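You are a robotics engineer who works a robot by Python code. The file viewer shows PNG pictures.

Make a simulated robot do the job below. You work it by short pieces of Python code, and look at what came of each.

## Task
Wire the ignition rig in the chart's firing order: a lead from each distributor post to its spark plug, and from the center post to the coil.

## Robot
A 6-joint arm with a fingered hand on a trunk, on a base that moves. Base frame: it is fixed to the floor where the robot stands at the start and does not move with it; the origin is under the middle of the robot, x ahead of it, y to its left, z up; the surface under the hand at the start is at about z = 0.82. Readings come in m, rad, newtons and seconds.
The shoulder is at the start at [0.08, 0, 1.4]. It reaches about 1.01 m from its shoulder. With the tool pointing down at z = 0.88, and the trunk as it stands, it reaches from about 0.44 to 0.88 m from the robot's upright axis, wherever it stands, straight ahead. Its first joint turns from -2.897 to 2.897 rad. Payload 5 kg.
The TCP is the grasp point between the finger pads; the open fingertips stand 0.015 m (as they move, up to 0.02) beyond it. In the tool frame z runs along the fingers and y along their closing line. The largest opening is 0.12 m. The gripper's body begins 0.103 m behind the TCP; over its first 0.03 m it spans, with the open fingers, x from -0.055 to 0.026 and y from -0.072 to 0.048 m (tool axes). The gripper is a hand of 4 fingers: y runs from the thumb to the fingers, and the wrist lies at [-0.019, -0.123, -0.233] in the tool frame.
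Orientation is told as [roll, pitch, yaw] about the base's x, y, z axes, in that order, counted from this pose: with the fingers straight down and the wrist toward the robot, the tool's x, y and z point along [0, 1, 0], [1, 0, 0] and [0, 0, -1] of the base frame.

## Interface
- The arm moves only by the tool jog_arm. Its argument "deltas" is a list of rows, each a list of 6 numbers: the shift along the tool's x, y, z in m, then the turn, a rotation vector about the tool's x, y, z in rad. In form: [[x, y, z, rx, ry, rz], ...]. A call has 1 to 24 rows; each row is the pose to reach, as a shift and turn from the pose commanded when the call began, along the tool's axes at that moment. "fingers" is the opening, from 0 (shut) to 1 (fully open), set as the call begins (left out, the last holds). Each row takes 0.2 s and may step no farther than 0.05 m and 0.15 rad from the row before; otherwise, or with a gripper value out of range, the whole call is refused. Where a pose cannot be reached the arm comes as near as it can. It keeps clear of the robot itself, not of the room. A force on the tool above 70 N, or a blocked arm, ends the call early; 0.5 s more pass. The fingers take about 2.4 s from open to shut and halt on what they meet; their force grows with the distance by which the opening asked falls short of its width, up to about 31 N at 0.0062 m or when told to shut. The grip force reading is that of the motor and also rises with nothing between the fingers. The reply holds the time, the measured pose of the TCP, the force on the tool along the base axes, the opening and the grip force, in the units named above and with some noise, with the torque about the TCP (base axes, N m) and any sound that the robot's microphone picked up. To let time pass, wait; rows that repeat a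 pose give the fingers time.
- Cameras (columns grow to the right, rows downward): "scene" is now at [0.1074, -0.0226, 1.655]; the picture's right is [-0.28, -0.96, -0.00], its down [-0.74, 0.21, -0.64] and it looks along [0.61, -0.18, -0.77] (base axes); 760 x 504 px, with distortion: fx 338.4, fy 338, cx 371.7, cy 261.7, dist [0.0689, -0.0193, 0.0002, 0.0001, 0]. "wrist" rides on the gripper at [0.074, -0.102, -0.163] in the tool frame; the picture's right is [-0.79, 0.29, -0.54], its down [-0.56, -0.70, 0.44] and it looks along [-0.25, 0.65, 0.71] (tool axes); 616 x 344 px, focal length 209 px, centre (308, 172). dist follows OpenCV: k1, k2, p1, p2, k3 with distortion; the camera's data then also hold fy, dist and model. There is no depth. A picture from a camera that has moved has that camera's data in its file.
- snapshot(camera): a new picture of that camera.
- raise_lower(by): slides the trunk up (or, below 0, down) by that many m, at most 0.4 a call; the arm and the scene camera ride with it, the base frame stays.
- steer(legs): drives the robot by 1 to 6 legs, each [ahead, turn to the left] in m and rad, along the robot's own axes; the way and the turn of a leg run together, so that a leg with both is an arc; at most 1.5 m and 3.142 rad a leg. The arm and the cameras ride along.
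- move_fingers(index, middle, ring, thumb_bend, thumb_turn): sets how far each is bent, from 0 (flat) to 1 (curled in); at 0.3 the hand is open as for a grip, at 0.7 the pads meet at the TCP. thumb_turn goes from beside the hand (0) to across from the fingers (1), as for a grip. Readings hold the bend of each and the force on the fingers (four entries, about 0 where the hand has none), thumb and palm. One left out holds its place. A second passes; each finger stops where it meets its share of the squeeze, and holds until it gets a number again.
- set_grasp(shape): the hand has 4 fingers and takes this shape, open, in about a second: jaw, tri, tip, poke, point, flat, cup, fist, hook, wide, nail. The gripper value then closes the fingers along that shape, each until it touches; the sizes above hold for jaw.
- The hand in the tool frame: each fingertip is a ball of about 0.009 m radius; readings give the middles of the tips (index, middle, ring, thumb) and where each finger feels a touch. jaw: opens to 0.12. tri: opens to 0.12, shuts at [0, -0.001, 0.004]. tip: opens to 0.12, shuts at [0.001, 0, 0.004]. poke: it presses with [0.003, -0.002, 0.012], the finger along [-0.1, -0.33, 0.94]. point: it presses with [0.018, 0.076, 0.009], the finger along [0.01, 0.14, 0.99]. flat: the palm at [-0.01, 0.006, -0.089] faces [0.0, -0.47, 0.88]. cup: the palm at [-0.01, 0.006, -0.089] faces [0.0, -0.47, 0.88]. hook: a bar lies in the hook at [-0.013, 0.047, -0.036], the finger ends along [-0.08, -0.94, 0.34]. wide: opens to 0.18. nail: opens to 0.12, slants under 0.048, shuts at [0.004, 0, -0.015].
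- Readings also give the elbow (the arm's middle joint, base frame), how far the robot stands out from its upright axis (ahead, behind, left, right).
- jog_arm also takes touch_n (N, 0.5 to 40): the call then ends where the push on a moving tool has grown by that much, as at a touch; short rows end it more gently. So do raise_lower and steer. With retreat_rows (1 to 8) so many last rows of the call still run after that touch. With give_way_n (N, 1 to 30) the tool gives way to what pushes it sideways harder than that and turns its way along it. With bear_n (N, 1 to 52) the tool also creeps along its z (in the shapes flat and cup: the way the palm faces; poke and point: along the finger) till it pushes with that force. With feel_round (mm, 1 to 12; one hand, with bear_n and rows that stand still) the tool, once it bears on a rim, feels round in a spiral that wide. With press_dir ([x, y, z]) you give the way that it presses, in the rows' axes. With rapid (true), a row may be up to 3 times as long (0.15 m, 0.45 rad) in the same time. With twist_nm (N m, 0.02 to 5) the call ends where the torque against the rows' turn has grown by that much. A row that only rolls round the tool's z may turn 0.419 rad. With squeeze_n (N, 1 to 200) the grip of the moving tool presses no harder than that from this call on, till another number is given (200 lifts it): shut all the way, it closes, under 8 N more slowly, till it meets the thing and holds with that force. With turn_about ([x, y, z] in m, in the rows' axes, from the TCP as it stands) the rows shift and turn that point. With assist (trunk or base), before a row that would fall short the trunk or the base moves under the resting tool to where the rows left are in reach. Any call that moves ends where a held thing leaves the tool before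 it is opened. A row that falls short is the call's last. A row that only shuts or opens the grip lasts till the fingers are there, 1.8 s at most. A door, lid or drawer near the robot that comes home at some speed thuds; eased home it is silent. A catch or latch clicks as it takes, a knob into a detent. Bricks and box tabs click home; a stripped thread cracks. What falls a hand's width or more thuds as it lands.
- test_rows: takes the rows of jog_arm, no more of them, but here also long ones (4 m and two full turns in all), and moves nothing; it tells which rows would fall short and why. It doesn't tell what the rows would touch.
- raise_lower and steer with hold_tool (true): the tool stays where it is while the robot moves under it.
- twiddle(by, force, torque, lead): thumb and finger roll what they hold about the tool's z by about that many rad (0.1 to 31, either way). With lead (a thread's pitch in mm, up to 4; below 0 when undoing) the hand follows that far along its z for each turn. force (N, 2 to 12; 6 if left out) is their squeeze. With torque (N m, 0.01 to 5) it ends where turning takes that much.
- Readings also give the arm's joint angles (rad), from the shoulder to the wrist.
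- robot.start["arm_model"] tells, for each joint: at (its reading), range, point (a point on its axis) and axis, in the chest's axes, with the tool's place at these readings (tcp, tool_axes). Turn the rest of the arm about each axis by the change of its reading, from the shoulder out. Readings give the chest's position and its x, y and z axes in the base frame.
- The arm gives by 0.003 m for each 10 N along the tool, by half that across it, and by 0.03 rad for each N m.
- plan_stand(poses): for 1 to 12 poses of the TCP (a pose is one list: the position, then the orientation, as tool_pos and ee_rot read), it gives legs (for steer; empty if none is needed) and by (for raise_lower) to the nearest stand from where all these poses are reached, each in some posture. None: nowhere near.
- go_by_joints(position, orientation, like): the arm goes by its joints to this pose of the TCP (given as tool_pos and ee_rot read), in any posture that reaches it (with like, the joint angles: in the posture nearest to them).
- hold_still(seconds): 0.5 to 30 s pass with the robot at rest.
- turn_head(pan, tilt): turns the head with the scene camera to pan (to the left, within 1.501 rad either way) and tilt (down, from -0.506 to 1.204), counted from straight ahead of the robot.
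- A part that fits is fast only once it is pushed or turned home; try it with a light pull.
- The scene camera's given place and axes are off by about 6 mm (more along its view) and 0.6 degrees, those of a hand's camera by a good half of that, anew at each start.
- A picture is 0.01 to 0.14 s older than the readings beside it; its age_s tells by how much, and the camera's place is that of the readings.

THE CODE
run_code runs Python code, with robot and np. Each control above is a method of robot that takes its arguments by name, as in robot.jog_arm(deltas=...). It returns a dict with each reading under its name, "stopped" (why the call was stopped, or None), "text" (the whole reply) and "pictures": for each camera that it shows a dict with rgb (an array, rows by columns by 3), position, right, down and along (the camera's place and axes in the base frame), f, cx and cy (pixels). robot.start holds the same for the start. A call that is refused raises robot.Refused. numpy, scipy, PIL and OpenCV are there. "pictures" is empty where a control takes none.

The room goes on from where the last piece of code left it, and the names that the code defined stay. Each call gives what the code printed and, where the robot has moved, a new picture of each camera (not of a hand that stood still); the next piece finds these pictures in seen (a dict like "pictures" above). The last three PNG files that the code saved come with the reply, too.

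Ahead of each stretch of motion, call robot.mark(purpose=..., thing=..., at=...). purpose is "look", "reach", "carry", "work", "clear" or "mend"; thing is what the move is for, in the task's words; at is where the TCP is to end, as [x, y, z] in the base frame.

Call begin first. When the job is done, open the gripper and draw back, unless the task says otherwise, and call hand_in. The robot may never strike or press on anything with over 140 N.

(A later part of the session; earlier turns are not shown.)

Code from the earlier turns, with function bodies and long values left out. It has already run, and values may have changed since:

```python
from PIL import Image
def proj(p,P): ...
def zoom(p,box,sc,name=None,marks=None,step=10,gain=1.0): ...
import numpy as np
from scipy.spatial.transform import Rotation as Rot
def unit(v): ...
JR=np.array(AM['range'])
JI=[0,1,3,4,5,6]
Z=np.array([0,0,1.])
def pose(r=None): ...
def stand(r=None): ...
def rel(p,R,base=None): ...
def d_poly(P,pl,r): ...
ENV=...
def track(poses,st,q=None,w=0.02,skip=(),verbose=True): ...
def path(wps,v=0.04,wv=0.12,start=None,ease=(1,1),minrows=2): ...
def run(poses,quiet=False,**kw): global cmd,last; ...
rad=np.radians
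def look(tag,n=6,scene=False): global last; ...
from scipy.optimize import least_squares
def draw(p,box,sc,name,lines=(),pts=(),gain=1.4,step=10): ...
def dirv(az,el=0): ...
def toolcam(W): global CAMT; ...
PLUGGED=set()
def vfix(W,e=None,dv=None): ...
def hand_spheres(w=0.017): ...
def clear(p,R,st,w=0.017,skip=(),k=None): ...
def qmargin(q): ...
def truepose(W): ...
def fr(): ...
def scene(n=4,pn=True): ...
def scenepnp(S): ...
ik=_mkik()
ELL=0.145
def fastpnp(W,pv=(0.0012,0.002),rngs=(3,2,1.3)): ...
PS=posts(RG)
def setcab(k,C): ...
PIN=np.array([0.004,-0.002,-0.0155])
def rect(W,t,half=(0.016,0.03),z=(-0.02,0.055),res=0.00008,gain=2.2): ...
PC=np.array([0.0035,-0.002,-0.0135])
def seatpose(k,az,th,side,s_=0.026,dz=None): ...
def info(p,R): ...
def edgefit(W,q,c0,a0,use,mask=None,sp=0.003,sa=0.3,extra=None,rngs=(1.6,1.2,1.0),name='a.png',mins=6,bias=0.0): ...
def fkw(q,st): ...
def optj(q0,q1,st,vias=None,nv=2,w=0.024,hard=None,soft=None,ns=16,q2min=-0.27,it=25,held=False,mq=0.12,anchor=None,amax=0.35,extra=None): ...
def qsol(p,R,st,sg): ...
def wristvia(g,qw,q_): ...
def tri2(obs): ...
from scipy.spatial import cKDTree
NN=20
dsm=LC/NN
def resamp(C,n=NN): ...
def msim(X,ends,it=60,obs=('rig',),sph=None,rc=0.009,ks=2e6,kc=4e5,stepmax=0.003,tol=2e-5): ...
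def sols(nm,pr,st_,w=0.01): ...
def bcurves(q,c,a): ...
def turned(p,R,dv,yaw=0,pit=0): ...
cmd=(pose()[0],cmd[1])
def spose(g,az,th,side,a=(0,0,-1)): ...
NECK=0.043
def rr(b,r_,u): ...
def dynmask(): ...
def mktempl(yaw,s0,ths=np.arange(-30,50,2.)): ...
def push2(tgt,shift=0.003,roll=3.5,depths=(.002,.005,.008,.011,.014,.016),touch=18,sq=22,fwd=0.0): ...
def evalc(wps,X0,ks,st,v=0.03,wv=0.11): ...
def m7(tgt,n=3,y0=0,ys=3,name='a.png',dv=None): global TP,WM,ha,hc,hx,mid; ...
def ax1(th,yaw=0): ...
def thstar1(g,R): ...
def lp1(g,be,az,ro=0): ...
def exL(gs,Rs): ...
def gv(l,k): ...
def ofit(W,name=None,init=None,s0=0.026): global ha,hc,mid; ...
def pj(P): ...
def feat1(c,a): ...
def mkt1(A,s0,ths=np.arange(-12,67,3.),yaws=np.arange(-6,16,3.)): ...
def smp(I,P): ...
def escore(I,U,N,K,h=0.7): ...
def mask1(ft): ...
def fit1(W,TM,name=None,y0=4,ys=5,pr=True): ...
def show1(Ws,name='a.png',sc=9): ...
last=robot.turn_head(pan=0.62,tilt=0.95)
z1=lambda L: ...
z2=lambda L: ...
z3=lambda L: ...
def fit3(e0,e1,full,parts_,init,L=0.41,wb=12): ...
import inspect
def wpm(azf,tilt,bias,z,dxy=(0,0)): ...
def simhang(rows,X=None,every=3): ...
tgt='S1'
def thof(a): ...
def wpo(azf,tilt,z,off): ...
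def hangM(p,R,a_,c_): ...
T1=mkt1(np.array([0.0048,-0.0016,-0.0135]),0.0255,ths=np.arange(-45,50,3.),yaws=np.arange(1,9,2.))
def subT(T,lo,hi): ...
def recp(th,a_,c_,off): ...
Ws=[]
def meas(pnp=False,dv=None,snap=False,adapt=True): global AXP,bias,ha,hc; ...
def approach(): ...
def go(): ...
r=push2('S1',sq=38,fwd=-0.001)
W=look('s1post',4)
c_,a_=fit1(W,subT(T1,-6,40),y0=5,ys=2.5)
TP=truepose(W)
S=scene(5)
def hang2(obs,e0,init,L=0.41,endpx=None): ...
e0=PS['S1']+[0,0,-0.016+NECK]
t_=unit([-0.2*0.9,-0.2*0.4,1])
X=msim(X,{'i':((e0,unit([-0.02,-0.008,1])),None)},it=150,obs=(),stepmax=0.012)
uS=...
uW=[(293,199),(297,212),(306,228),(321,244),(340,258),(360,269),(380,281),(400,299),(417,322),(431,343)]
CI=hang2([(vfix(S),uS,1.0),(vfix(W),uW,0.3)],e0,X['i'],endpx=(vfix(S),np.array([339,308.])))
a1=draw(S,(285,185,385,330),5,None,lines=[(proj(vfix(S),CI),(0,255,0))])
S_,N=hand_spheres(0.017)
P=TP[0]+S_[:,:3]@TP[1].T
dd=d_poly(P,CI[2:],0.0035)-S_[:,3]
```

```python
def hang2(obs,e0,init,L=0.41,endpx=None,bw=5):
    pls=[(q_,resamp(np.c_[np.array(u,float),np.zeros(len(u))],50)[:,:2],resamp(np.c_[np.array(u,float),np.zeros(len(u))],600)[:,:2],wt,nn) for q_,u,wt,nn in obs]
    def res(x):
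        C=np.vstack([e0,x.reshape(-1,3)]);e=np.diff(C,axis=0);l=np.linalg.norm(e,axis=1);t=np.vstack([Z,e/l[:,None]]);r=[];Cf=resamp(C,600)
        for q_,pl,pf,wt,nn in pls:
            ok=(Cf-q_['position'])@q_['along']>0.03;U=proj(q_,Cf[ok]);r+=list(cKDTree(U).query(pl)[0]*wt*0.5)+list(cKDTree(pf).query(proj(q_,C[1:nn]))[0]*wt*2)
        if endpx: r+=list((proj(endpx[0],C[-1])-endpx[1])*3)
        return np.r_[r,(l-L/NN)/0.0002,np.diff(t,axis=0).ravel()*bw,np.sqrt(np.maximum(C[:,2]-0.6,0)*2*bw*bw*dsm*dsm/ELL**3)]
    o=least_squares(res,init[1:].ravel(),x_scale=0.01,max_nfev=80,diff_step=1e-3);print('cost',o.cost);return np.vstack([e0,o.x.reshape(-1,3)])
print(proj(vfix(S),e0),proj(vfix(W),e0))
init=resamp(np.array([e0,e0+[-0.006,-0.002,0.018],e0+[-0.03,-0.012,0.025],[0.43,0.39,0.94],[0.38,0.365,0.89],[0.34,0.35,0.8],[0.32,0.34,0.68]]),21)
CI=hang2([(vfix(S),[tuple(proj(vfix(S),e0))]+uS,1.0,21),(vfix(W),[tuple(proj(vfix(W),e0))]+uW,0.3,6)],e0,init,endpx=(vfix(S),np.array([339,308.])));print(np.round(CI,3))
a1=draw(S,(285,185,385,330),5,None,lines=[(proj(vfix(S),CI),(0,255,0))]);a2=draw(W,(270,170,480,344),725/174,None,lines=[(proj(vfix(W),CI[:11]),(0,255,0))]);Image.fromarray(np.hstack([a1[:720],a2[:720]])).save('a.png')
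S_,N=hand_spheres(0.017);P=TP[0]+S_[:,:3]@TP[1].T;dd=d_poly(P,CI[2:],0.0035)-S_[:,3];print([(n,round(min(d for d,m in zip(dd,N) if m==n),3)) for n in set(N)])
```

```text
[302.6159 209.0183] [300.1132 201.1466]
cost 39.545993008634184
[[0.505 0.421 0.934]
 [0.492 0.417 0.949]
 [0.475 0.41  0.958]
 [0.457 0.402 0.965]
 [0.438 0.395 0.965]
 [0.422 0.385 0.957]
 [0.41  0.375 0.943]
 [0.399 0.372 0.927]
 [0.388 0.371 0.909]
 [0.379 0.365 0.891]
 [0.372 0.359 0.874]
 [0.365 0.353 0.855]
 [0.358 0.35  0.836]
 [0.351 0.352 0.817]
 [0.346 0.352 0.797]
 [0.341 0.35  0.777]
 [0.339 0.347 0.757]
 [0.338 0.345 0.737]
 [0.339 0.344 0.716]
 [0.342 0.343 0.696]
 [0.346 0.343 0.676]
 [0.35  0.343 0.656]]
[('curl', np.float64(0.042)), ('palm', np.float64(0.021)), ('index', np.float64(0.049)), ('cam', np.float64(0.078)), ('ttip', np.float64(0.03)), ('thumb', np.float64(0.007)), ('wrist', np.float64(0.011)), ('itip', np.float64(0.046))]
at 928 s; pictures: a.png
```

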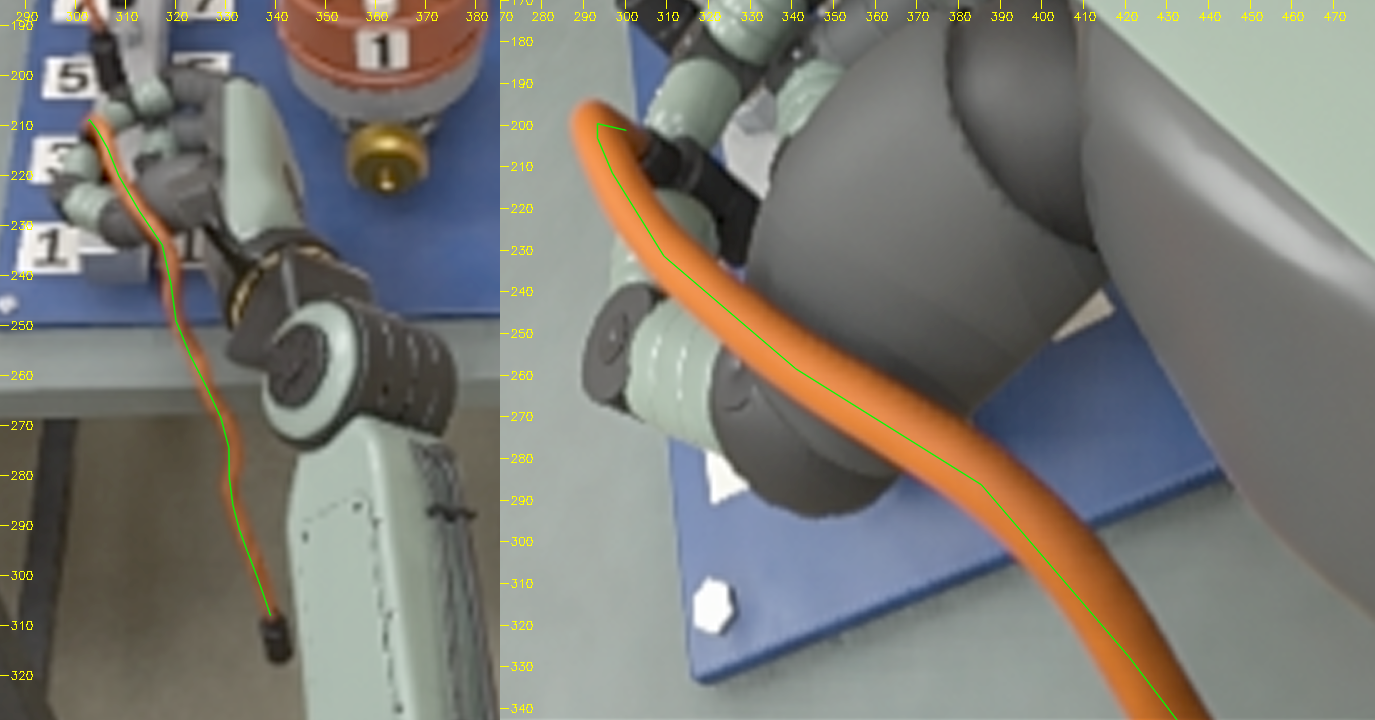

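```python
setcab('i',resamp(CI,60));st=stand()
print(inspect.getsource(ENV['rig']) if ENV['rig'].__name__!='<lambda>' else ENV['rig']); print(PIN,PC)
for side in(1,-1):
  for th in(5,15,25,35):
    for az_ in(-6,0,6):
        pr=seatpose('P0',az_,th,side,0.027,dz=-0.016);kk=ik(*pr,st,False)
        print(side,th,az_,[(np.round(u[0][JI],2).tolist(),round(float(qmargin(u[0])),2)) for u in kk] if az_==0 else '',clear(*pr,st,0.009,skip=('table','cab_i'))[:3])
```

```text
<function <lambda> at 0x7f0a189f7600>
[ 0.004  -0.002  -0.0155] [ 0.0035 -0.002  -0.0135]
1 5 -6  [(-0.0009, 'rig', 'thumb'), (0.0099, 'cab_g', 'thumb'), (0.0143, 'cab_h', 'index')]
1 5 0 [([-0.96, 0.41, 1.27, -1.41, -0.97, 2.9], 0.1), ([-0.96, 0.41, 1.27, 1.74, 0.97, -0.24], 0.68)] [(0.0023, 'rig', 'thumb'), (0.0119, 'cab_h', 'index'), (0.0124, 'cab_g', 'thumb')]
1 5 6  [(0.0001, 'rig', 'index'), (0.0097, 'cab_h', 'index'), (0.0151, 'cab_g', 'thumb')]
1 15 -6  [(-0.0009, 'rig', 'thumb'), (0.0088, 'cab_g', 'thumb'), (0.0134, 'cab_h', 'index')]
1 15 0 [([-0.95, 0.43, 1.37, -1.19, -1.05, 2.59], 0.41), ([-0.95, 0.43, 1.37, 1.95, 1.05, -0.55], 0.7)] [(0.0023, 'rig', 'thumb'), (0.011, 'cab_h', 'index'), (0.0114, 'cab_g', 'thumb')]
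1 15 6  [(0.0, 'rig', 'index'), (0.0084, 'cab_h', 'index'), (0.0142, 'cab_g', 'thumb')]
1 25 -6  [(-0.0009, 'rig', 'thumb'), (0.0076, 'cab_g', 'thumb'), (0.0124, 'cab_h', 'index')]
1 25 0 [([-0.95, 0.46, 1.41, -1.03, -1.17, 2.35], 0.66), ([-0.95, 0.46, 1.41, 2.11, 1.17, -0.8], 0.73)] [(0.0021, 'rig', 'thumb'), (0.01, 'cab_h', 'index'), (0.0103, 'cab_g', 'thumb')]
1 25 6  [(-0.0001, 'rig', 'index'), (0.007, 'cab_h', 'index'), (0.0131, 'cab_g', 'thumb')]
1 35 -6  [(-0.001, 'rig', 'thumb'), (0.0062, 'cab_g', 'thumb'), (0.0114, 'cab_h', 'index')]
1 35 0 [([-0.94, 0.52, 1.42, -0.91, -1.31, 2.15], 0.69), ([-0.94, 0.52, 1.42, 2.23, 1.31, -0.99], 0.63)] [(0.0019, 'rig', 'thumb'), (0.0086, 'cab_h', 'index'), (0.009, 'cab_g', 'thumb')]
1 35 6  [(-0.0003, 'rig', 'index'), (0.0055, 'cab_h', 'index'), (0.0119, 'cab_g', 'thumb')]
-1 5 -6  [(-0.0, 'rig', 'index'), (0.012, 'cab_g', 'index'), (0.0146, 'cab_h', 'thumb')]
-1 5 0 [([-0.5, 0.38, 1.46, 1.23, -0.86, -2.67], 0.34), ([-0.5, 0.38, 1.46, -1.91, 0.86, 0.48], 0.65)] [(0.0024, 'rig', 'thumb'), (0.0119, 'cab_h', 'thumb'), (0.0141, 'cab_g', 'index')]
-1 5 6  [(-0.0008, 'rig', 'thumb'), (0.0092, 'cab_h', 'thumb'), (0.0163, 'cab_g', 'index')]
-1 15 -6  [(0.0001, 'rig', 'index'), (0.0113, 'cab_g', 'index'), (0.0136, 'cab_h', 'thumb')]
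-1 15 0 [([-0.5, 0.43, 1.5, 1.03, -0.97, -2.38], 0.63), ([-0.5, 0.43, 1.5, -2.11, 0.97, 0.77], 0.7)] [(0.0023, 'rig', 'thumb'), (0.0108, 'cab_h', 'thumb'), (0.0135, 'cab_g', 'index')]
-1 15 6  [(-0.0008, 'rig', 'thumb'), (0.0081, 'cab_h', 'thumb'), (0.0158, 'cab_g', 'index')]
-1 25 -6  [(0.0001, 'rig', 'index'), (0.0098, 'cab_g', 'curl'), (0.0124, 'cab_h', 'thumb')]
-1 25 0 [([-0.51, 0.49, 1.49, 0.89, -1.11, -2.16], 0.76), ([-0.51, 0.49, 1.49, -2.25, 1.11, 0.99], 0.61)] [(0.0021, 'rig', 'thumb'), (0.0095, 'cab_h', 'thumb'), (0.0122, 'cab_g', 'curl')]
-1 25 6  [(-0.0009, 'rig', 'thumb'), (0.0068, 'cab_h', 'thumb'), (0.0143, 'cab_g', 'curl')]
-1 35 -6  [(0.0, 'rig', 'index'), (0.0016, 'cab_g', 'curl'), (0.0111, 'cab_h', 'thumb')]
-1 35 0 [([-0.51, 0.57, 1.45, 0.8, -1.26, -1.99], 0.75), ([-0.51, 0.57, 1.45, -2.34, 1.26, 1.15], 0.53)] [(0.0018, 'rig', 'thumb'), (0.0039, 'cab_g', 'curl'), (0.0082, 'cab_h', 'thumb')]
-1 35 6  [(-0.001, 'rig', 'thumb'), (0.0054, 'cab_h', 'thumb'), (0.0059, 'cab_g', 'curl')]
at 928 s; pictures: none, as the robot has not moved
```

```python
print(JR)
gB=np.array([0.345,0.344,0.662])
for dz in(0,-0.05,-0.1):
  s2=(st[0],st[1],st[2],st[3]+dz)
  for az_ in(0,12,24):
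    for back in(0.09,0):
        pr=spose(gB-dirv(rad(az_))*back,az_,20,1);kk=ik(*pr,s2,False);print(dz,az_,back,[(np.round(u[0][JI],2).tolist(),round(float(qmargin(u[0])),2)) for u in kk if u[0][5]>0],clear(*pr,s2,0.03,skip=('cab_i',))[:1])
p0,Rk=cmd;fh=unit(Rk[:,2]*[1,1,0]);rh=np.cross(fh,Z);pu=p0+[0,0,0.008];print(info(*cmd),fh,rh)
REL=[turned(pu,Rk,rr(0.018,0.0,0.001)),turned(pu,Rk,rr(0.045,0.0,0.003),-4),turned(pu,Rk,rr(0.085,-0.008,0.006),-14),turned(pu,Rk,rr(0.135,-0.035,0.008),-26)]
for w in REL: sols(str(np.round(w[0]+w[1]@PIN,3)),w,st,0.017)
```

```text
[[-2.8623  2.8623]
 [-1.1519  2.1642]
 [ 0.      0.    ]
 [ 0.0349  2.5656]
 [-2.8623  2.8623]
 [-2.0071  2.0071]
 [-3.002   3.002 ]]
0 0 0.09 [([-1.5, 0.08, 0.87, 1.77, 1.37, 0.38], 0.35)] [(0.1868, 'table', 'index')]
0 0 0 [([-1.32, 0.32, 0.5, 1.63, 1.22, 0.49], 0.47)] [(0.1249, 'table', 'index')]
0 12 0.09 [([-1.39, -0.08, 1.05, 1.61, 1.12, 0.32], 0.19)] [(0.1788, 'table', 'index')]
0 12 0 [([-1.26, 0.15, 0.78, 1.5, 1.01, 0.38], 0.42)] [(0.1201, 'table', 'index')]
0 24 0.09 [([-1.17, -0.18, 1.15, 1.33, 0.77, 0.37], 0.09)] [(0.1673, 'table', 'index')]
0 24 0 [([-1.14, 0.04, 0.92, 1.3, 0.75, 0.39], 0.31)] [(0.1135, 'table', 'index')]
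-0.05 0 0.09 [([-1.5, -0.02, 1.17, 1.81, 1.42, 0.18], 0.25)] [(0.1868, 'table', 'index')]
-0.05 0 0 [([-1.32, 0.16, 0.95, 1.73, 1.26, 0.19], 0.43)] [(0.1249, 'table', 'index')]
-0.05 12 0.09 [([-1.39, -0.17, 1.32, 1.69, 1.13, 0.13], 0.1)] [(0.1788, 'table', 'index')]
-0.05 12 0 [([-1.26, 0.04, 1.11, 1.64, 1.01, 0.12], 0.31)] [(0.1201, 'table', 'index')]
-0.05 24 0.09 [([-1.17, -0.27, 1.4, 1.51, 0.75, 0.13], 0.0)] [(0.1673, 'table', 'index')]
-0.05 24 0 [([-1.14, -0.06, 1.21, 1.51, 0.72, 0.11], 0.21)] [(0.1135, 'table', 'index')]
-0.1 0 0.09 [([-1.5, -0.08, 1.4, 1.83, 1.46, 0.02], 0.19)] [(0.1868, 'table', 'index')]
-0.1 0 0 [([-1.32, 0.09, 1.21, 1.79, 1.29, -0.0], 0.36)] [(0.1249, 'table', 'index')]
-0.1 12 0.09 [([-1.39, -0.22, 1.53, 1.76, 1.15, -0.04], 0.05)] [(0.1788, 'table', 'index')]
-0.1 12 0 [([-1.26, -0.03, 1.34, 1.74, 1.03, -0.08], 0.24)] [(0.1201, 'table', 'index')]
-0.1 24 0.09 [([-1.17, -0.33, 1.61, 1.67, 0.75, -0.09], -0.06)] [(0.1673, 'table', 'index')]
-0.1 24 0 [([-1.14, -0.11, 1.43, 1.7, 0.72, -0.14], 0.16)] [(0.1135, 'table', 'index')]
boot azm -92 tilt 2 | fingers az 67 down 16 [ 0.3962  0.9182 -0.    ] [ 0.9182 -0.3962  0.    ]
[0.493 0.402 0.92 ] [([-0.72, 0.22, 1.48, 0.8, -0.58, 0.62], 0.49), ([-0.72, 0.22, 1.48, -2.34, 0.58, -2.52], 0.48)] [(0.0078, 'rig', 'palm'), (0.008, 'cab_i', 'thumb'), (0.0482, 'board', 'palm')]
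[0.483 0.377 0.922] [([-0.7, 0.17, 1.56, 0.71, -0.57, 0.72], 0.44), ([-0.7, 0.17, 1.56, -2.43, 0.57, -2.42], 0.43)] [(0.0051, 'cab_i', 'thumb'), (0.0073, 'rig', 'curl'), (0.0502, 'board', 'palm')]
[0.46  0.343 0.925] [([-0.72, 0.07, 1.7, 0.37, -0.5, 1.07], 0.34), ([-0.72, 0.07, 1.7, -2.77, 0.5, -2.07], 0.09)] [(0.0044, 'cab_i', 'thumb'), (0.0274, 'rig', 'curl'), (0.0551, 'board', 'palm')]
[0.415 0.308 0.927] [([-0.77, -0.08, 1.86, -0.17, -0.49, 1.62], 0.19), ([-0.77, -0.08, 1.86, 2.98, 0.49, -1.52], -0.11)] [(0.0253, 'cab_i', 'thumb'), (0.0629, 'rig', 'index'), (0.072, 'board', 'curl')]
at 928 s; pictures: none, as the robot has not moved
```

```python
CIb=np.vstack([CI,CI[-1]+[0.002,0,-0.03]]);setcab('i',resamp(CIb,80))
azp=14;PRE=spose(gB-dirv(rad(azp))*0.075,azp,20,1);q1_=qsol(*PRE,st,1);q0_=qsol(*REL[2],st,-1)
v1=wristvia(np.array([0.385,0.285,0.905]),[0.3,-0.3,1.15],q0_);v2=wristvia(np.array([0.335,0.27,0.80]),[0.6,0.1,0.9],q0_);v3=wristvia(np.array([0.285,0.29,0.70]),[1.1,0.55,0.55],q1_)
for v in(q0_,v1,v2,v3,q1_): pr=fkw(v,st);print(np.round(v[JI],2),info(*pr),clear(*pr,st,0.025)[:2])
sp,T=optj(q0_,q1_,st,vias=[v1,v2,v3],w=0.025,hard={'rig':0.025,'table':0.03,'board':0.03,'cab_i':0.035},ns=20,q2min=-0.22)
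for t in np.linspace(0,T,9): pr=fkw(sp(t),st);print(np.round(sp(t)[JI],2),np.round(pr[0]+pr[1]@PIN,3),info(*pr),clear(*pr,st,0.025)[:2])
```

```text
[-0.72  0.07  1.7   0.37 -0.5   1.07] boot azm -106 tilt 2 | fingers az 53 down 16 [(0.0005, 'cab_i', 'thumb'), (0.0274, 'rig', 'curl')]
[-0.66 -0.16  1.83  0.3  -0.3   1.15] boot azm -24 tilt 4 | fingers az 43 down 13 [(0.0469, 'cab_i', 'thumb'), (0.0517, 'table', 'curl')]
[-0.7  -0.24  1.56  0.6   0.1   0.9 ] boot azm -0 tilt 5 | fingers az 37 down 10 [(0.046, 'table', 'index'), (0.0523, 'cab_i', 'thumb')]
[-0.98 -0.22  1.27  1.1   0.55  0.55] boot azm -62 tilt 2 | fingers az 29 down 14 [(0.062, 'cab_i', 'ttip'), (0.1269, 'table', 'index')]
[-1.33 -0.07  1.04  1.56  1.04  0.32] boot azm -127 tilt 8 | fingers az 14 down 20 [(0.066, 'cab_i', 'itip'), (0.1661, 'table', 'index')]
cost 1.56 in 9s
[-0.72  0.07  1.7   0.37 -0.5   1.07] [0.46  0.344 0.925] boot azm -106 tilt 2 | fingers az 53 down 16 [(0.0005, 'cab_i', 'thumb'), (0.0274, 'rig', 'curl')]
[-0.67 -0.07  1.77  0.29 -0.42  1.14] [0.416 0.298 0.897] boot azm -106 tilt 3 | fingers az 47 down 17 [(0.0268, 'cab_i', 'thumb'), (0.036, 'table', 'curl')]
[-0.64 -0.17  1.78  0.29 -0.29  1.14] [0.379 0.275 0.874] boot azm -76 tilt 3 | fingers az 43 down 15 [(0.0358, 'table', 'curl'), (0.0439, 'cab_i', 'thumb')]
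[-0.66 -0.21  1.7   0.41 -0.11  1.05] [0.359 0.276 0.849] boot azm -14 tilt 4 | fingers az 41 down 12 [(0.0323, 'table', 'index'), (0.0444, 'cab_i', 'thumb')]
[-0.73 -0.22  1.57  0.61  0.11  0.9 ] [0.345 0.284 0.815] boot azm 5 tilt 7 | fingers az 38 down 9 [(0.0354, 'table', 'index'), (0.039, 'cab_i', 'thumb')]
[-0.84 -0.22  1.43  0.85  0.33  0.72] [0.326 0.291 0.773] boot azm 5 tilt 7 | fingers az 34 down 8 [(0.0349, 'cab_i', 'thumb'), (0.0571, 'table', 'index')]
[-0.98 -0.19  1.29  1.09  0.56  0.55] [0.308 0.297 0.729] boot azm -12 tilt 4 | fingers az 28 down 11 [(0.0377, 'cab_i', 'ttip'), (0.0921, 'table', 'index')]
[-1.15 -0.14  1.17  1.33  0.8   0.43] [0.293 0.308 0.693] boot azm -74 tilt 3 | fingers az 22 down 14 [(0.0455, 'cab_i', 'ttip'), (0.1272, 'table', 'index')]
[-1.33 -0.07  1.04  1.56  1.04  0.32] [0.272 0.326 0.662] boot azm -127 tilt 8 | fingers az 14 down 20 [(0.066, 'cab_i', 'itip'), (0.1661, 'table', 'index')]
at 928 s; pictures: none, as the robot has not moved
```

```python
def jfrom(sp,T,st,start,end,v=0.035,wv=0.12,dq=0.17):
    tt=np.linspace(0,T,13)[1:];out=[fkw(sp(t),st) for t in tt];out[-1]=end;return out
wps=REL[:3]+jfrom(sp,T,st,REL[2],PRE)
def path2(wps,start,v0,v1,wv,n0):
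    "fine path, slow over the first n0 metres"
    fine=path(wps,v=0.002,wv=0.006,start=start,ease=(0,0));P=np.array([start[0]]+[w[0] for w in fine]);Rs=Rot.from_matrix([start[1]]+[w[1] for w in fine]);dl=np.linalg.norm(np.diff(P,axis=0),axis=1);s_=np.cumsum(dl)
    vv=np.minimum(np.interp(s_,[0,n0],[v0,v1]),np.interp(s_[-1]-s_,[0,0.04],[v1*0.35,v1]));ds=np.maximum(dl/vv,(Rs[:-1].inv()*Rs[1:]).magnitude()/wv);c=np.cumsum(ds);n=int(np.ceil(c[-1]));idx=np.searchsorted(c,np.arange(1,n+1)*c[-1]/n-1e-9).clip(0,len(fine)-1);return [fine[i] for i in idx]
rows=path2(wps,(pu,Rk),0.008,0.035,0.11,0.07);k=track(rows,st,w=0.03)
print(robot.test_rows(deltas=[rel(p,R,cmd) for p,R in rows][-24:])['text'])
```

```text
rows 16 joint margin 0.05 (9, 1) max dq 0.22 end q [-1.33 -0.07  0.    1.04  1.56  1.04  0.32] 
 clear [(-0.0, 'cab_i', 'thumb', 3), (0.0039, 'rig', 'palm', 1), (0.03, 'table', 'index', 8), (0.0424, 'board', 'curl', 5), (0.0481, 'cab_d', 'index', 0), (0.0909, 'cab_g', 'index', 2)]
every row is in reach
fingertips at the last pose, as now bent (base frame): [[0.276, 0.312, 0.663], [0.218, 0.312, 0.667], [0.202, 0.31, 0.649], [0.266, 0.339, 0.661]]
at 928 s; pictures: scene, wrist
```

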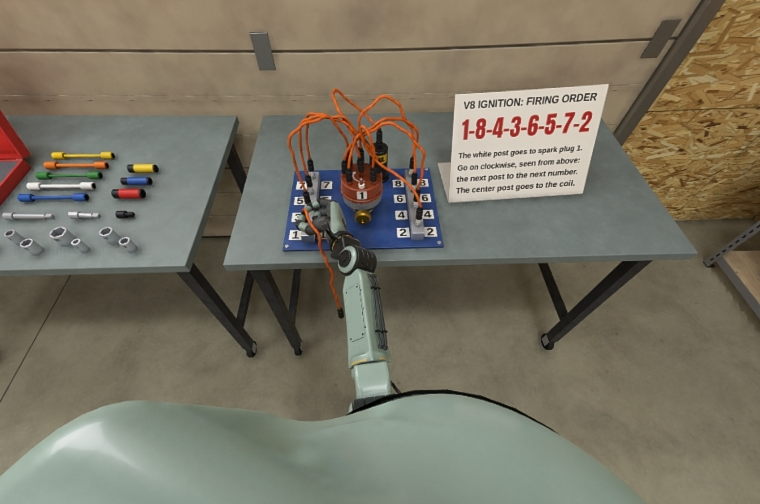

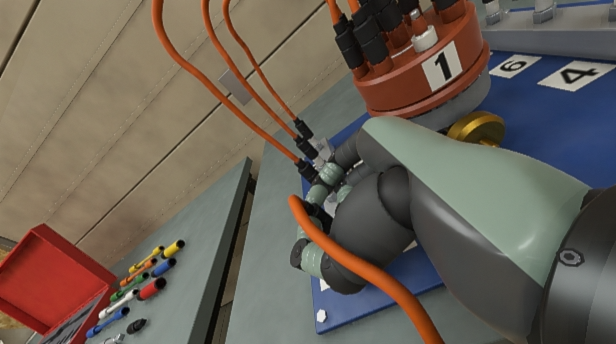

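```python
robot.mark(purpose="clear",thing="boot on spark plug 1",at=list(map(float,REL[2][0])))
r=run([(p0+[0,0,0.005],Rk),(pu,Rk),(pu,Rk)],fingers=0.135);fr()
robot.mark(purpose="reach",thing="free boot of plug 1's lead",at=list(map(float,PRE[0])))
r=run(rows);print(np.round(r['joint angles'],2))
W=look('ifar',4);S=scene(5);print(scenepnp(S));Image.fromarray(W['rgb']).resize((1232,688),Image.LANCZOS).save('w.png');zoom(S,(265,175,405,350),5.5,'s.png',gain=1.3)
```

```text
t 928.6 stop None pos [0.5082 0.4315 0.9102] err [ 0.6  1.4 -0.2] [-0.009  0.003 -0.   ] F [0.9, 2.6, 0.8] w 0.0177 gf 0.0
   {'touch': [[0.0034, 0.0085, -0.0154], None, None, None], "joints allow a turn about the tool's z of": [2.443, 0.0]}
  fingers [0.8, 0.0, 0.1, 0.0, 0.0, 0.1] [0.0046, 0.0161, -0.015] [0.0024, -0.0212, -0.0169] [[0.0034, 0.0085, -0.0154], None, None, None]
t 932.4 stop None pos [0.2837 0.3269 0.6545] err [-1.8 -0.2  1.6] [-0.01  -0.002 -0.004] F [1.0, 0.9, -0.3] w 0.0159 gf 0.1
   {"joints allow a turn about the tool's z of": [1.222, -0.873]}
[-1.34 -0.07  0.    1.04  1.56  1.06  0.32]
(296, 0.16060080926513245)
at 933 s; pictures: scene, wrist, w.png, s.png
```

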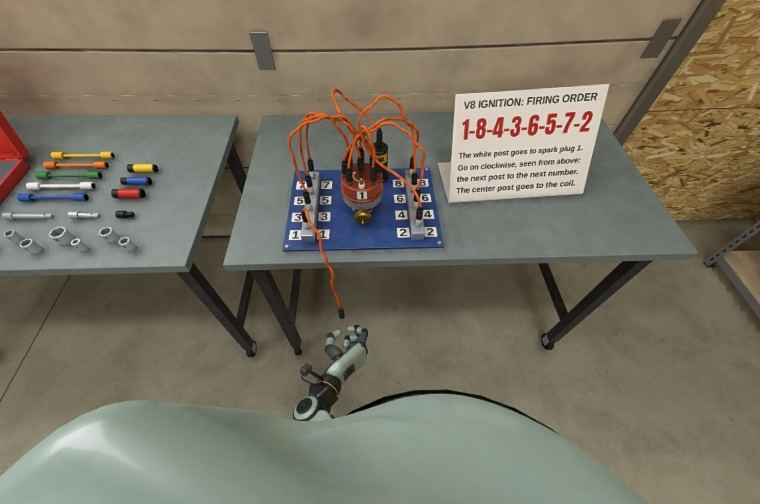

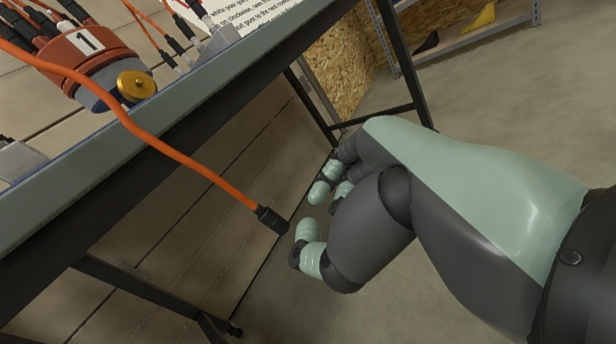

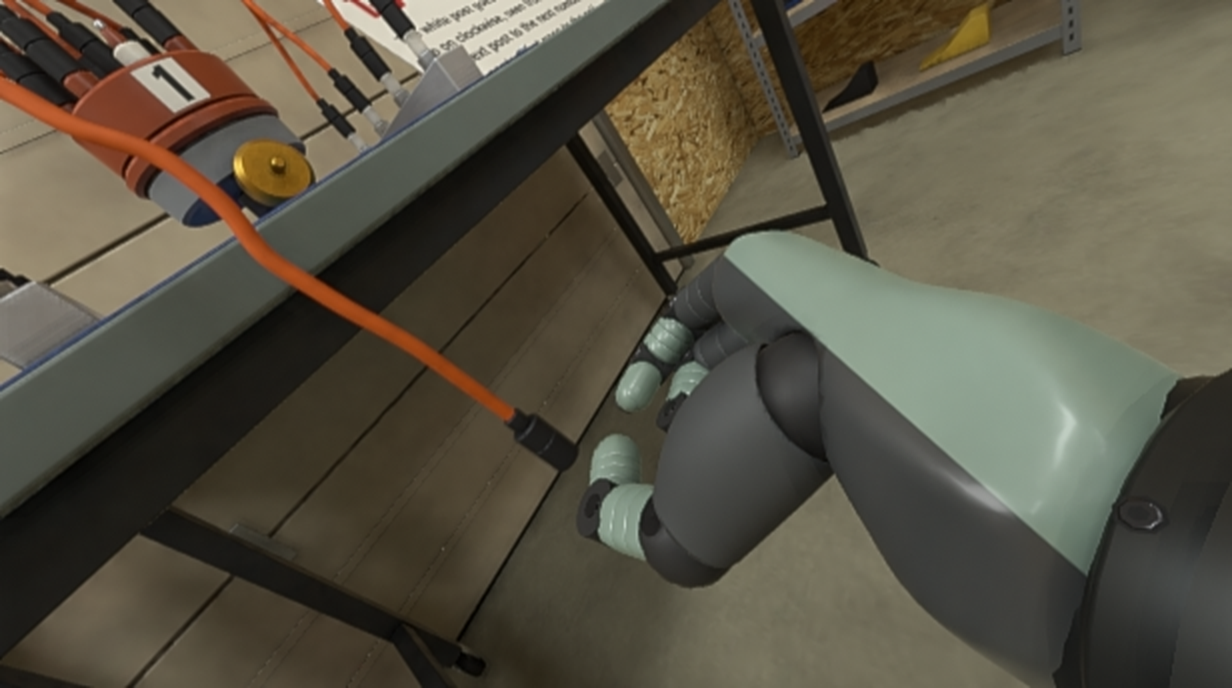

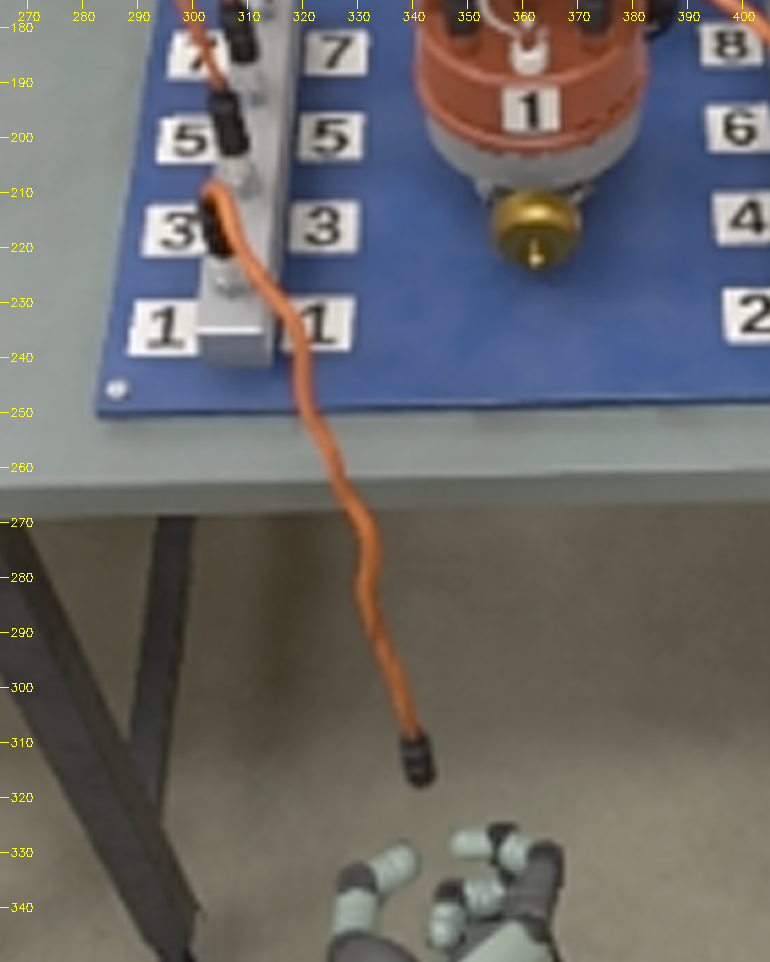

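```python
a1=zoom(W,(240,190,305,245),11,None,gain=2.0,step=5); a2=zoom(S,(325,298,357,325),22,None,gain=1.8,step=5); h=min(len(a1),len(a2)); Image.fromarray(np.hstack([a1[:h],a2[:h]])).save('a.png')
```

```text
at 933 s; pictures: a.png
```

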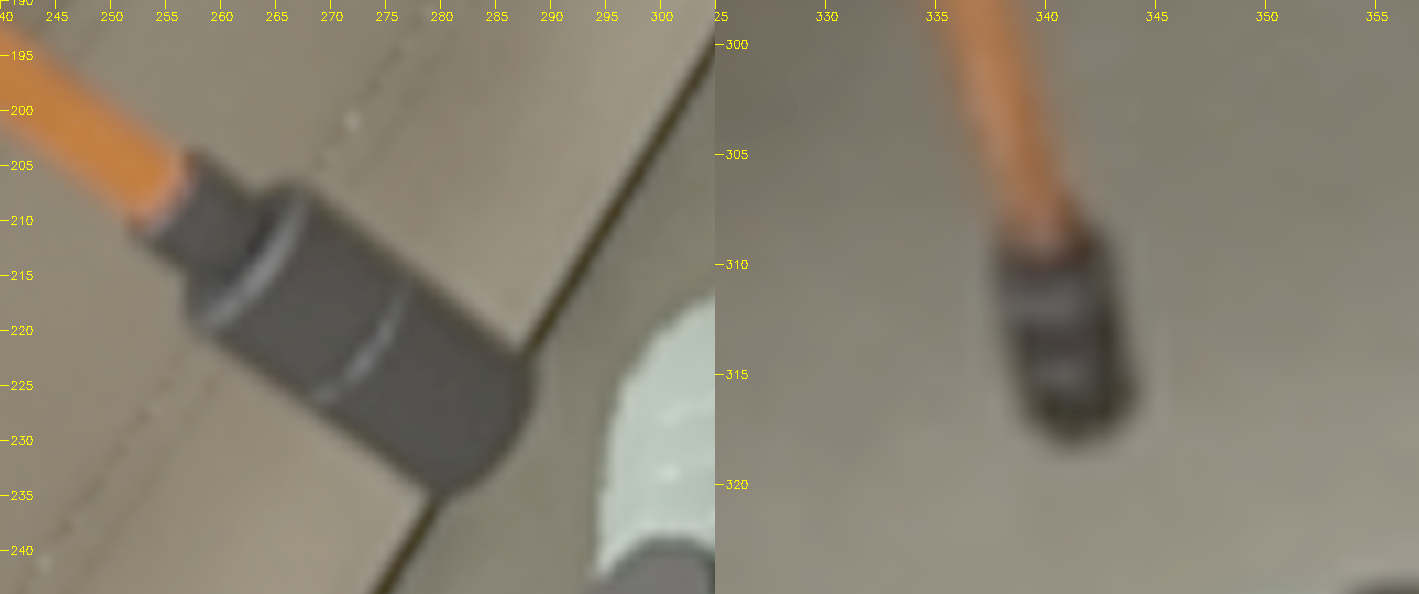

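```python
W['dv']=np.zeros(6);qw,qs_=vfix(W),vfix(S)
m_,e=tri2([(qw,np.array([283.3,228.5])),(qs_,np.array([341.4,316.2]))]);print(m_,e);n_,e=tri2([(qw,np.array([254.3,207.3])),(qs_,np.array([339.7,308.3]))]);print(n_,e,np.linalg.norm(m_-n_),unit(m_-n_))
print(list(bcurves(qw,m_,unit(m_-n_)).keys()))
ex=lambda c,a:np.r_[(proj(qs_,c)-[341.4,316.2])/0.8,(proj(qs_,c-a*0.043)-[339.7,308.3])/0.8]
cB,aB=edgefit(W,qw,m_,unit(m_-n_),[k for k in bcurves(qw,m_,unit(m_-n_)).keys()],extra=ex,rngs=(2,1.4,1.0))
# hand check in the scene picture
p,R=pose();ft=np.array(last['fingertips']);print(proj(qs_,p+ft@R.T))
```

```text
[0.3312 0.3369 0.6379] [array([ 0.4, -0.2]), array([-0.1, -0.1])]
[0.3371 0.339  0.6801] [array([ 0.6, -0.3]), array([-0.2, -0.1])] 0.04264497917939947 [-0.138  -0.0495 -0.9892]
['bodyL', 'neckL', 'bodyR', 'neckR', 'shoulder', 'nbase', 'ntop', 'seam', 'mouth']
mouth [332.8 336.7 636.8] axis [-0.128 -0.055 -0.99 ] sd [0.9 0.3 0.6] [0.6 0.4] {'bodyL': (18, 0.05), 'neckL': (4, 0.17), 'bodyR': (18, 0.06), 'neckR': (4, 0.13), 'shoulder': (10, -0.02), 'nbase': (9, 0.42), 'ntop': (4, 0.07), 'seam': (10, -0.29), 'mouth': (10, 0.04)}
[[349.9527 329.3975]
 [346.1553 344.9775]
 [346.2129 352.8904]
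 [338.281  332.7364]]
at 933 s; pictures: a.png
```

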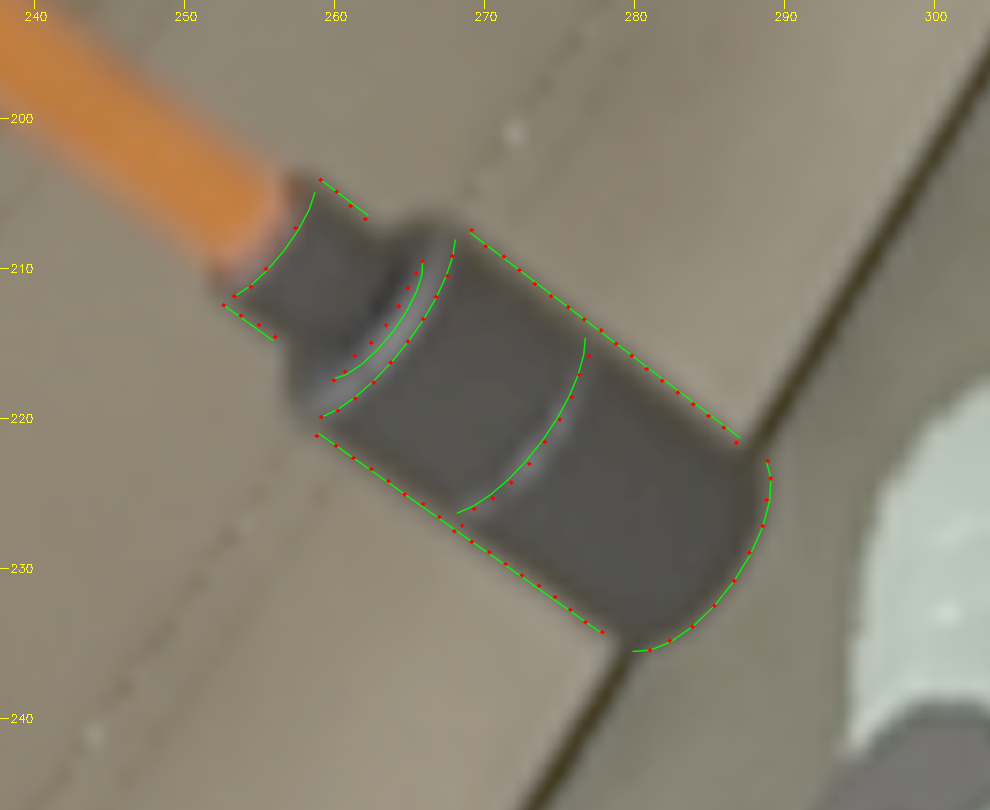

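```python
gB=cB-aB*0.027;AT=np.array([0.0036,-0.0018,-0.0151]);azp=13
_,Rg=spose(gB,azp,20,1,aB);dp=cmd[0]-pose()[0];dR=cmd[1]@pose()[1].T;print(np.round(dp*1000,1),np.round(Rot.from_matrix(dR).as_rotvec(),3))
G=(gB-Rg@AT+dp,dR@Rg);f_=dirv(rad(azp));rows=path([(G[0]-f_*0.028,G[1]),G],v=0.016,wv=0.06);track(rows,st,w=0.03,skip=('cab_i',))
robot.mark(purpose="reach",thing="free boot of plug 1's lead",at=list(map(float,G[0])))
r=run(rows,fingers=0.27);fr()
W=look('iat',4);W['dv']=np.zeros(6);TP=truepose(W);c0=TP[1].T@(cB-TP[0]);a0=TP[1].T@aB;print(np.round((c0-a0*0.027)*1000,1),a0)
ft=np.array(last['fingertips']);mk=mask1(ft);qt=toolcam(W)
c1,a1=edgefit(W,qt,c0,a0,['bodyL','neckL','bodyR','neckR','shoulder','ntop','seam','mouth'],mask=mk,sp=0.0015,sa=0.05);print('A',np.round((c1-a1*0.027)*1000,1),thof(a1))
```

```text
[ 1.8  0.2 -1.6] [0.01  0.002 0.004]
rows 7 joint margin 0.23 (2, 1) max dq 0.10 end q [-1.24  0.06  0.    0.99  1.69  0.96  0.06] 
 clear [(0.1193, 'table', 'index', 6), (0.1587, 'board', 'index', 6), (0.1945, 'rig', 'ttip', 6), (0.2779, 'table2', 'thumb', 6), (0.3464, 'cab_h', 'index', 6), (0.3614, 'cab_d', 'ttip', 6)]
t 934.4 stop None pos [0.3499 0.3376 0.6528] err [ 0.  -1.5  1. ] [-0.002 -0.002 -0.   ] F [0.1, -0.4, -0.2] w 0.0328 gf 0.1
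   {"joints allow a turn about the tool's z of": [1.222, -4.189]}
  fingers [0.0, 0.1, 0.0, 0.0, 0.0, 0.0] [0.0033, 0.0257, -0.0144] [0.0028, -0.0263, -0.0166] None
[  3.   -2.1 -17.8] [-0.94    0.0068  0.341 ]
mouth [-22.6   0.   -9.2] axis [-0.945  0.003  0.327] sd [0.5 0.5 0.8] [0.4 0.6] {'bodyL': (18, 0.0), 'neckL': (4, -0.14), 'bodyR': (11, 0.35), 'neckR': (4, 0.09), 'shoulder': (10, -0.02), 'ntop': (5, 0.05), 'seam': (10, -0.06), 'mouth': (1, 0.19)}
A [  2.9  -0.1 -18. ] 19.060723077310342
at 934 s; pictures: scene, wrist, a.png
```

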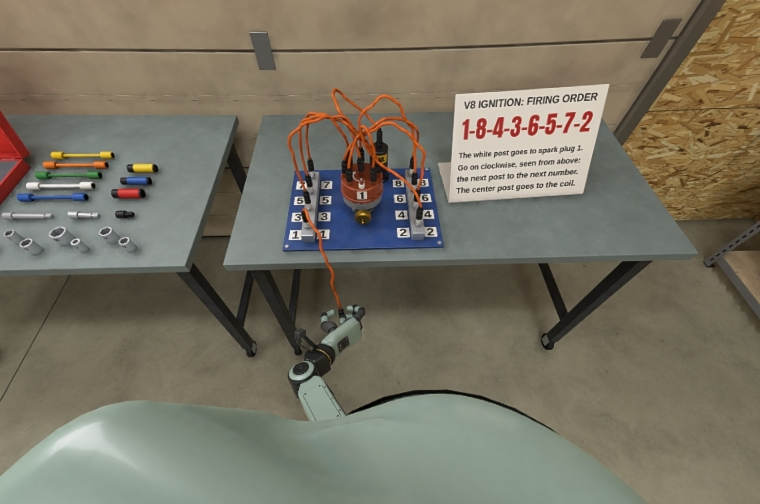

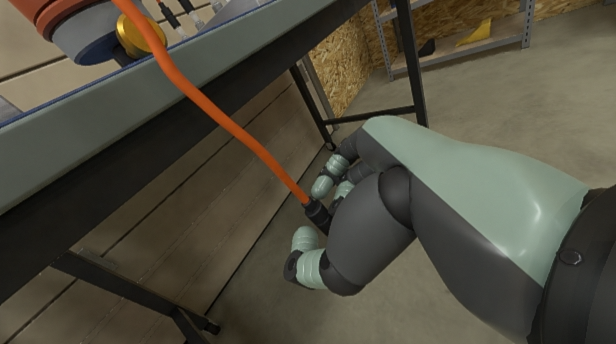

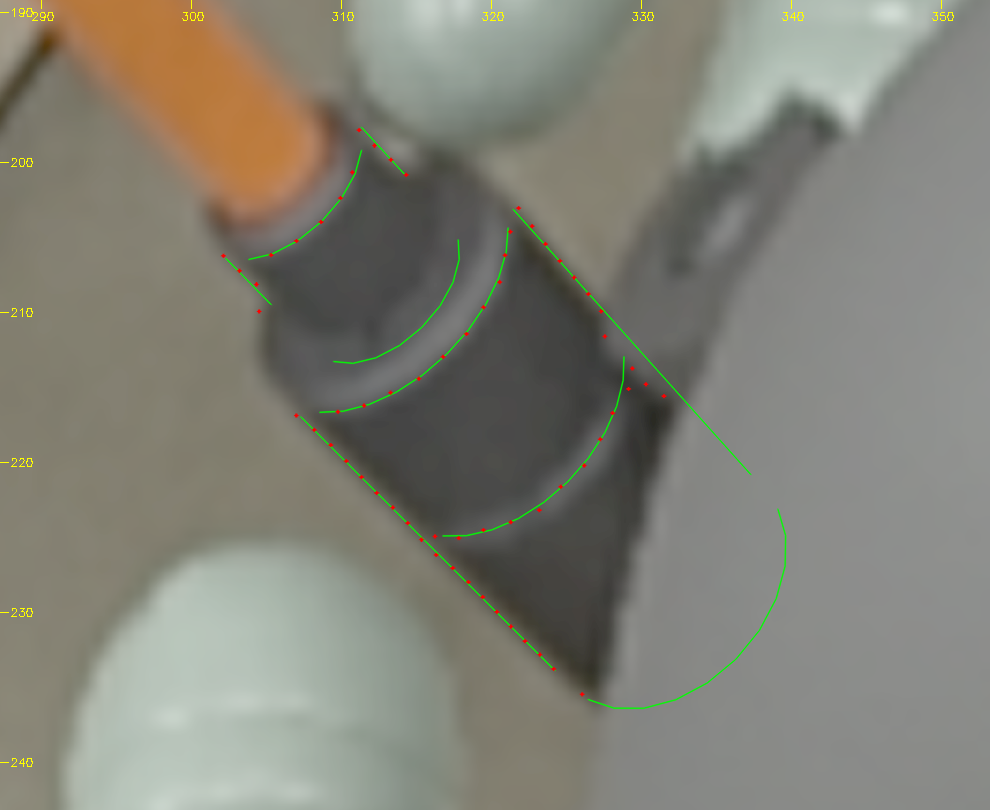

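```python
G2=(cmd[0]+cmd[1]@np.array([-0.0006,0.0008,-0.0028]),cmd[1])
robot.mark(purpose="reach",thing="pinch the free boot of plug 1's lead",at=list(map(float,G2[0])))
r=run([G2]*7,fingers=0,squeeze_n=8);fr();print(r['bend'])
W=look('icl',4);AXP=np.array([0.0036,-0.0018,-0.0151]);T1=mkt1(AXP,0.027,ths=np.arange(-15,56,3.),yaws=np.arange(-3,9,2.));hc,ha=fit1(W,T1,y0=2,ys=3);show1([W])
qt=toolcam(W);c1,a1=edgefit(W,qt,hc,ha,['bodyL','neckL','bodyR','neckR','shoulder','ntop','seam','mouth'],mask=mask1(np.array(last['fingertips'])),sp=0.0015,sa=0.08,name='b.png');print('A',np.round((c1-a1*0.027)*1000,1),thof(a1))
```

```text
t 936.3 stop None pos [0.3468 0.3375 0.654 ] err [-0.6 -0.2  1.5] [-0.002 -0.002 -0.   ] F [-0.1, 0.0, 0.7] w 0.0121 gf 8.1
   {'mean force': [0.03, -0.16, -0.27], 'touch': [[0.0046, 0.0067, -0.0166], None, None, [0.0042, -0.0112, -0.0163]], "joints allow a turn about the tool's z of": [1.222, -4.189]}
  fingers [6.0, 0.1, 0.0, 0.0, 5.9, 0.0] [0.0049, 0.0134, -0.0148] [0.0024, -0.0193, -0.0173] [[0.0046, 0.0067, -0.0166], None, None, [0.0042, -0.0112, -0.0163]]
[0.74, 0.97, 0.99, 0.48, 1.0]
seed 18.0 1.0 -> th 18.2 yaw 0.2 A [  4.5  -1.1 -15. ] mouth [-21.1  -1.   -6.6] n 45 rms 0.29
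mouth [-20.9  -1.4  -7.2] axis [-0.955 -0.007  0.298] sd [0.6 0.6 0.9] [0.4 0.9] {'bodyL': (1, 0.89), 'neckL': (4, 0.02), 'bodyR': (15, -0.01), 'neckR': (4, 0.18), 'shoulder': (9, -0.07), 'ntop': (4, 0.41), 'seam': (3, -0.08), 'mouth': (2, 0.11)}
A [  4.9  -1.2 -15.3] 17.34278445809928
at 936 s; pictures: scene, wrist, a.png, b.png
```

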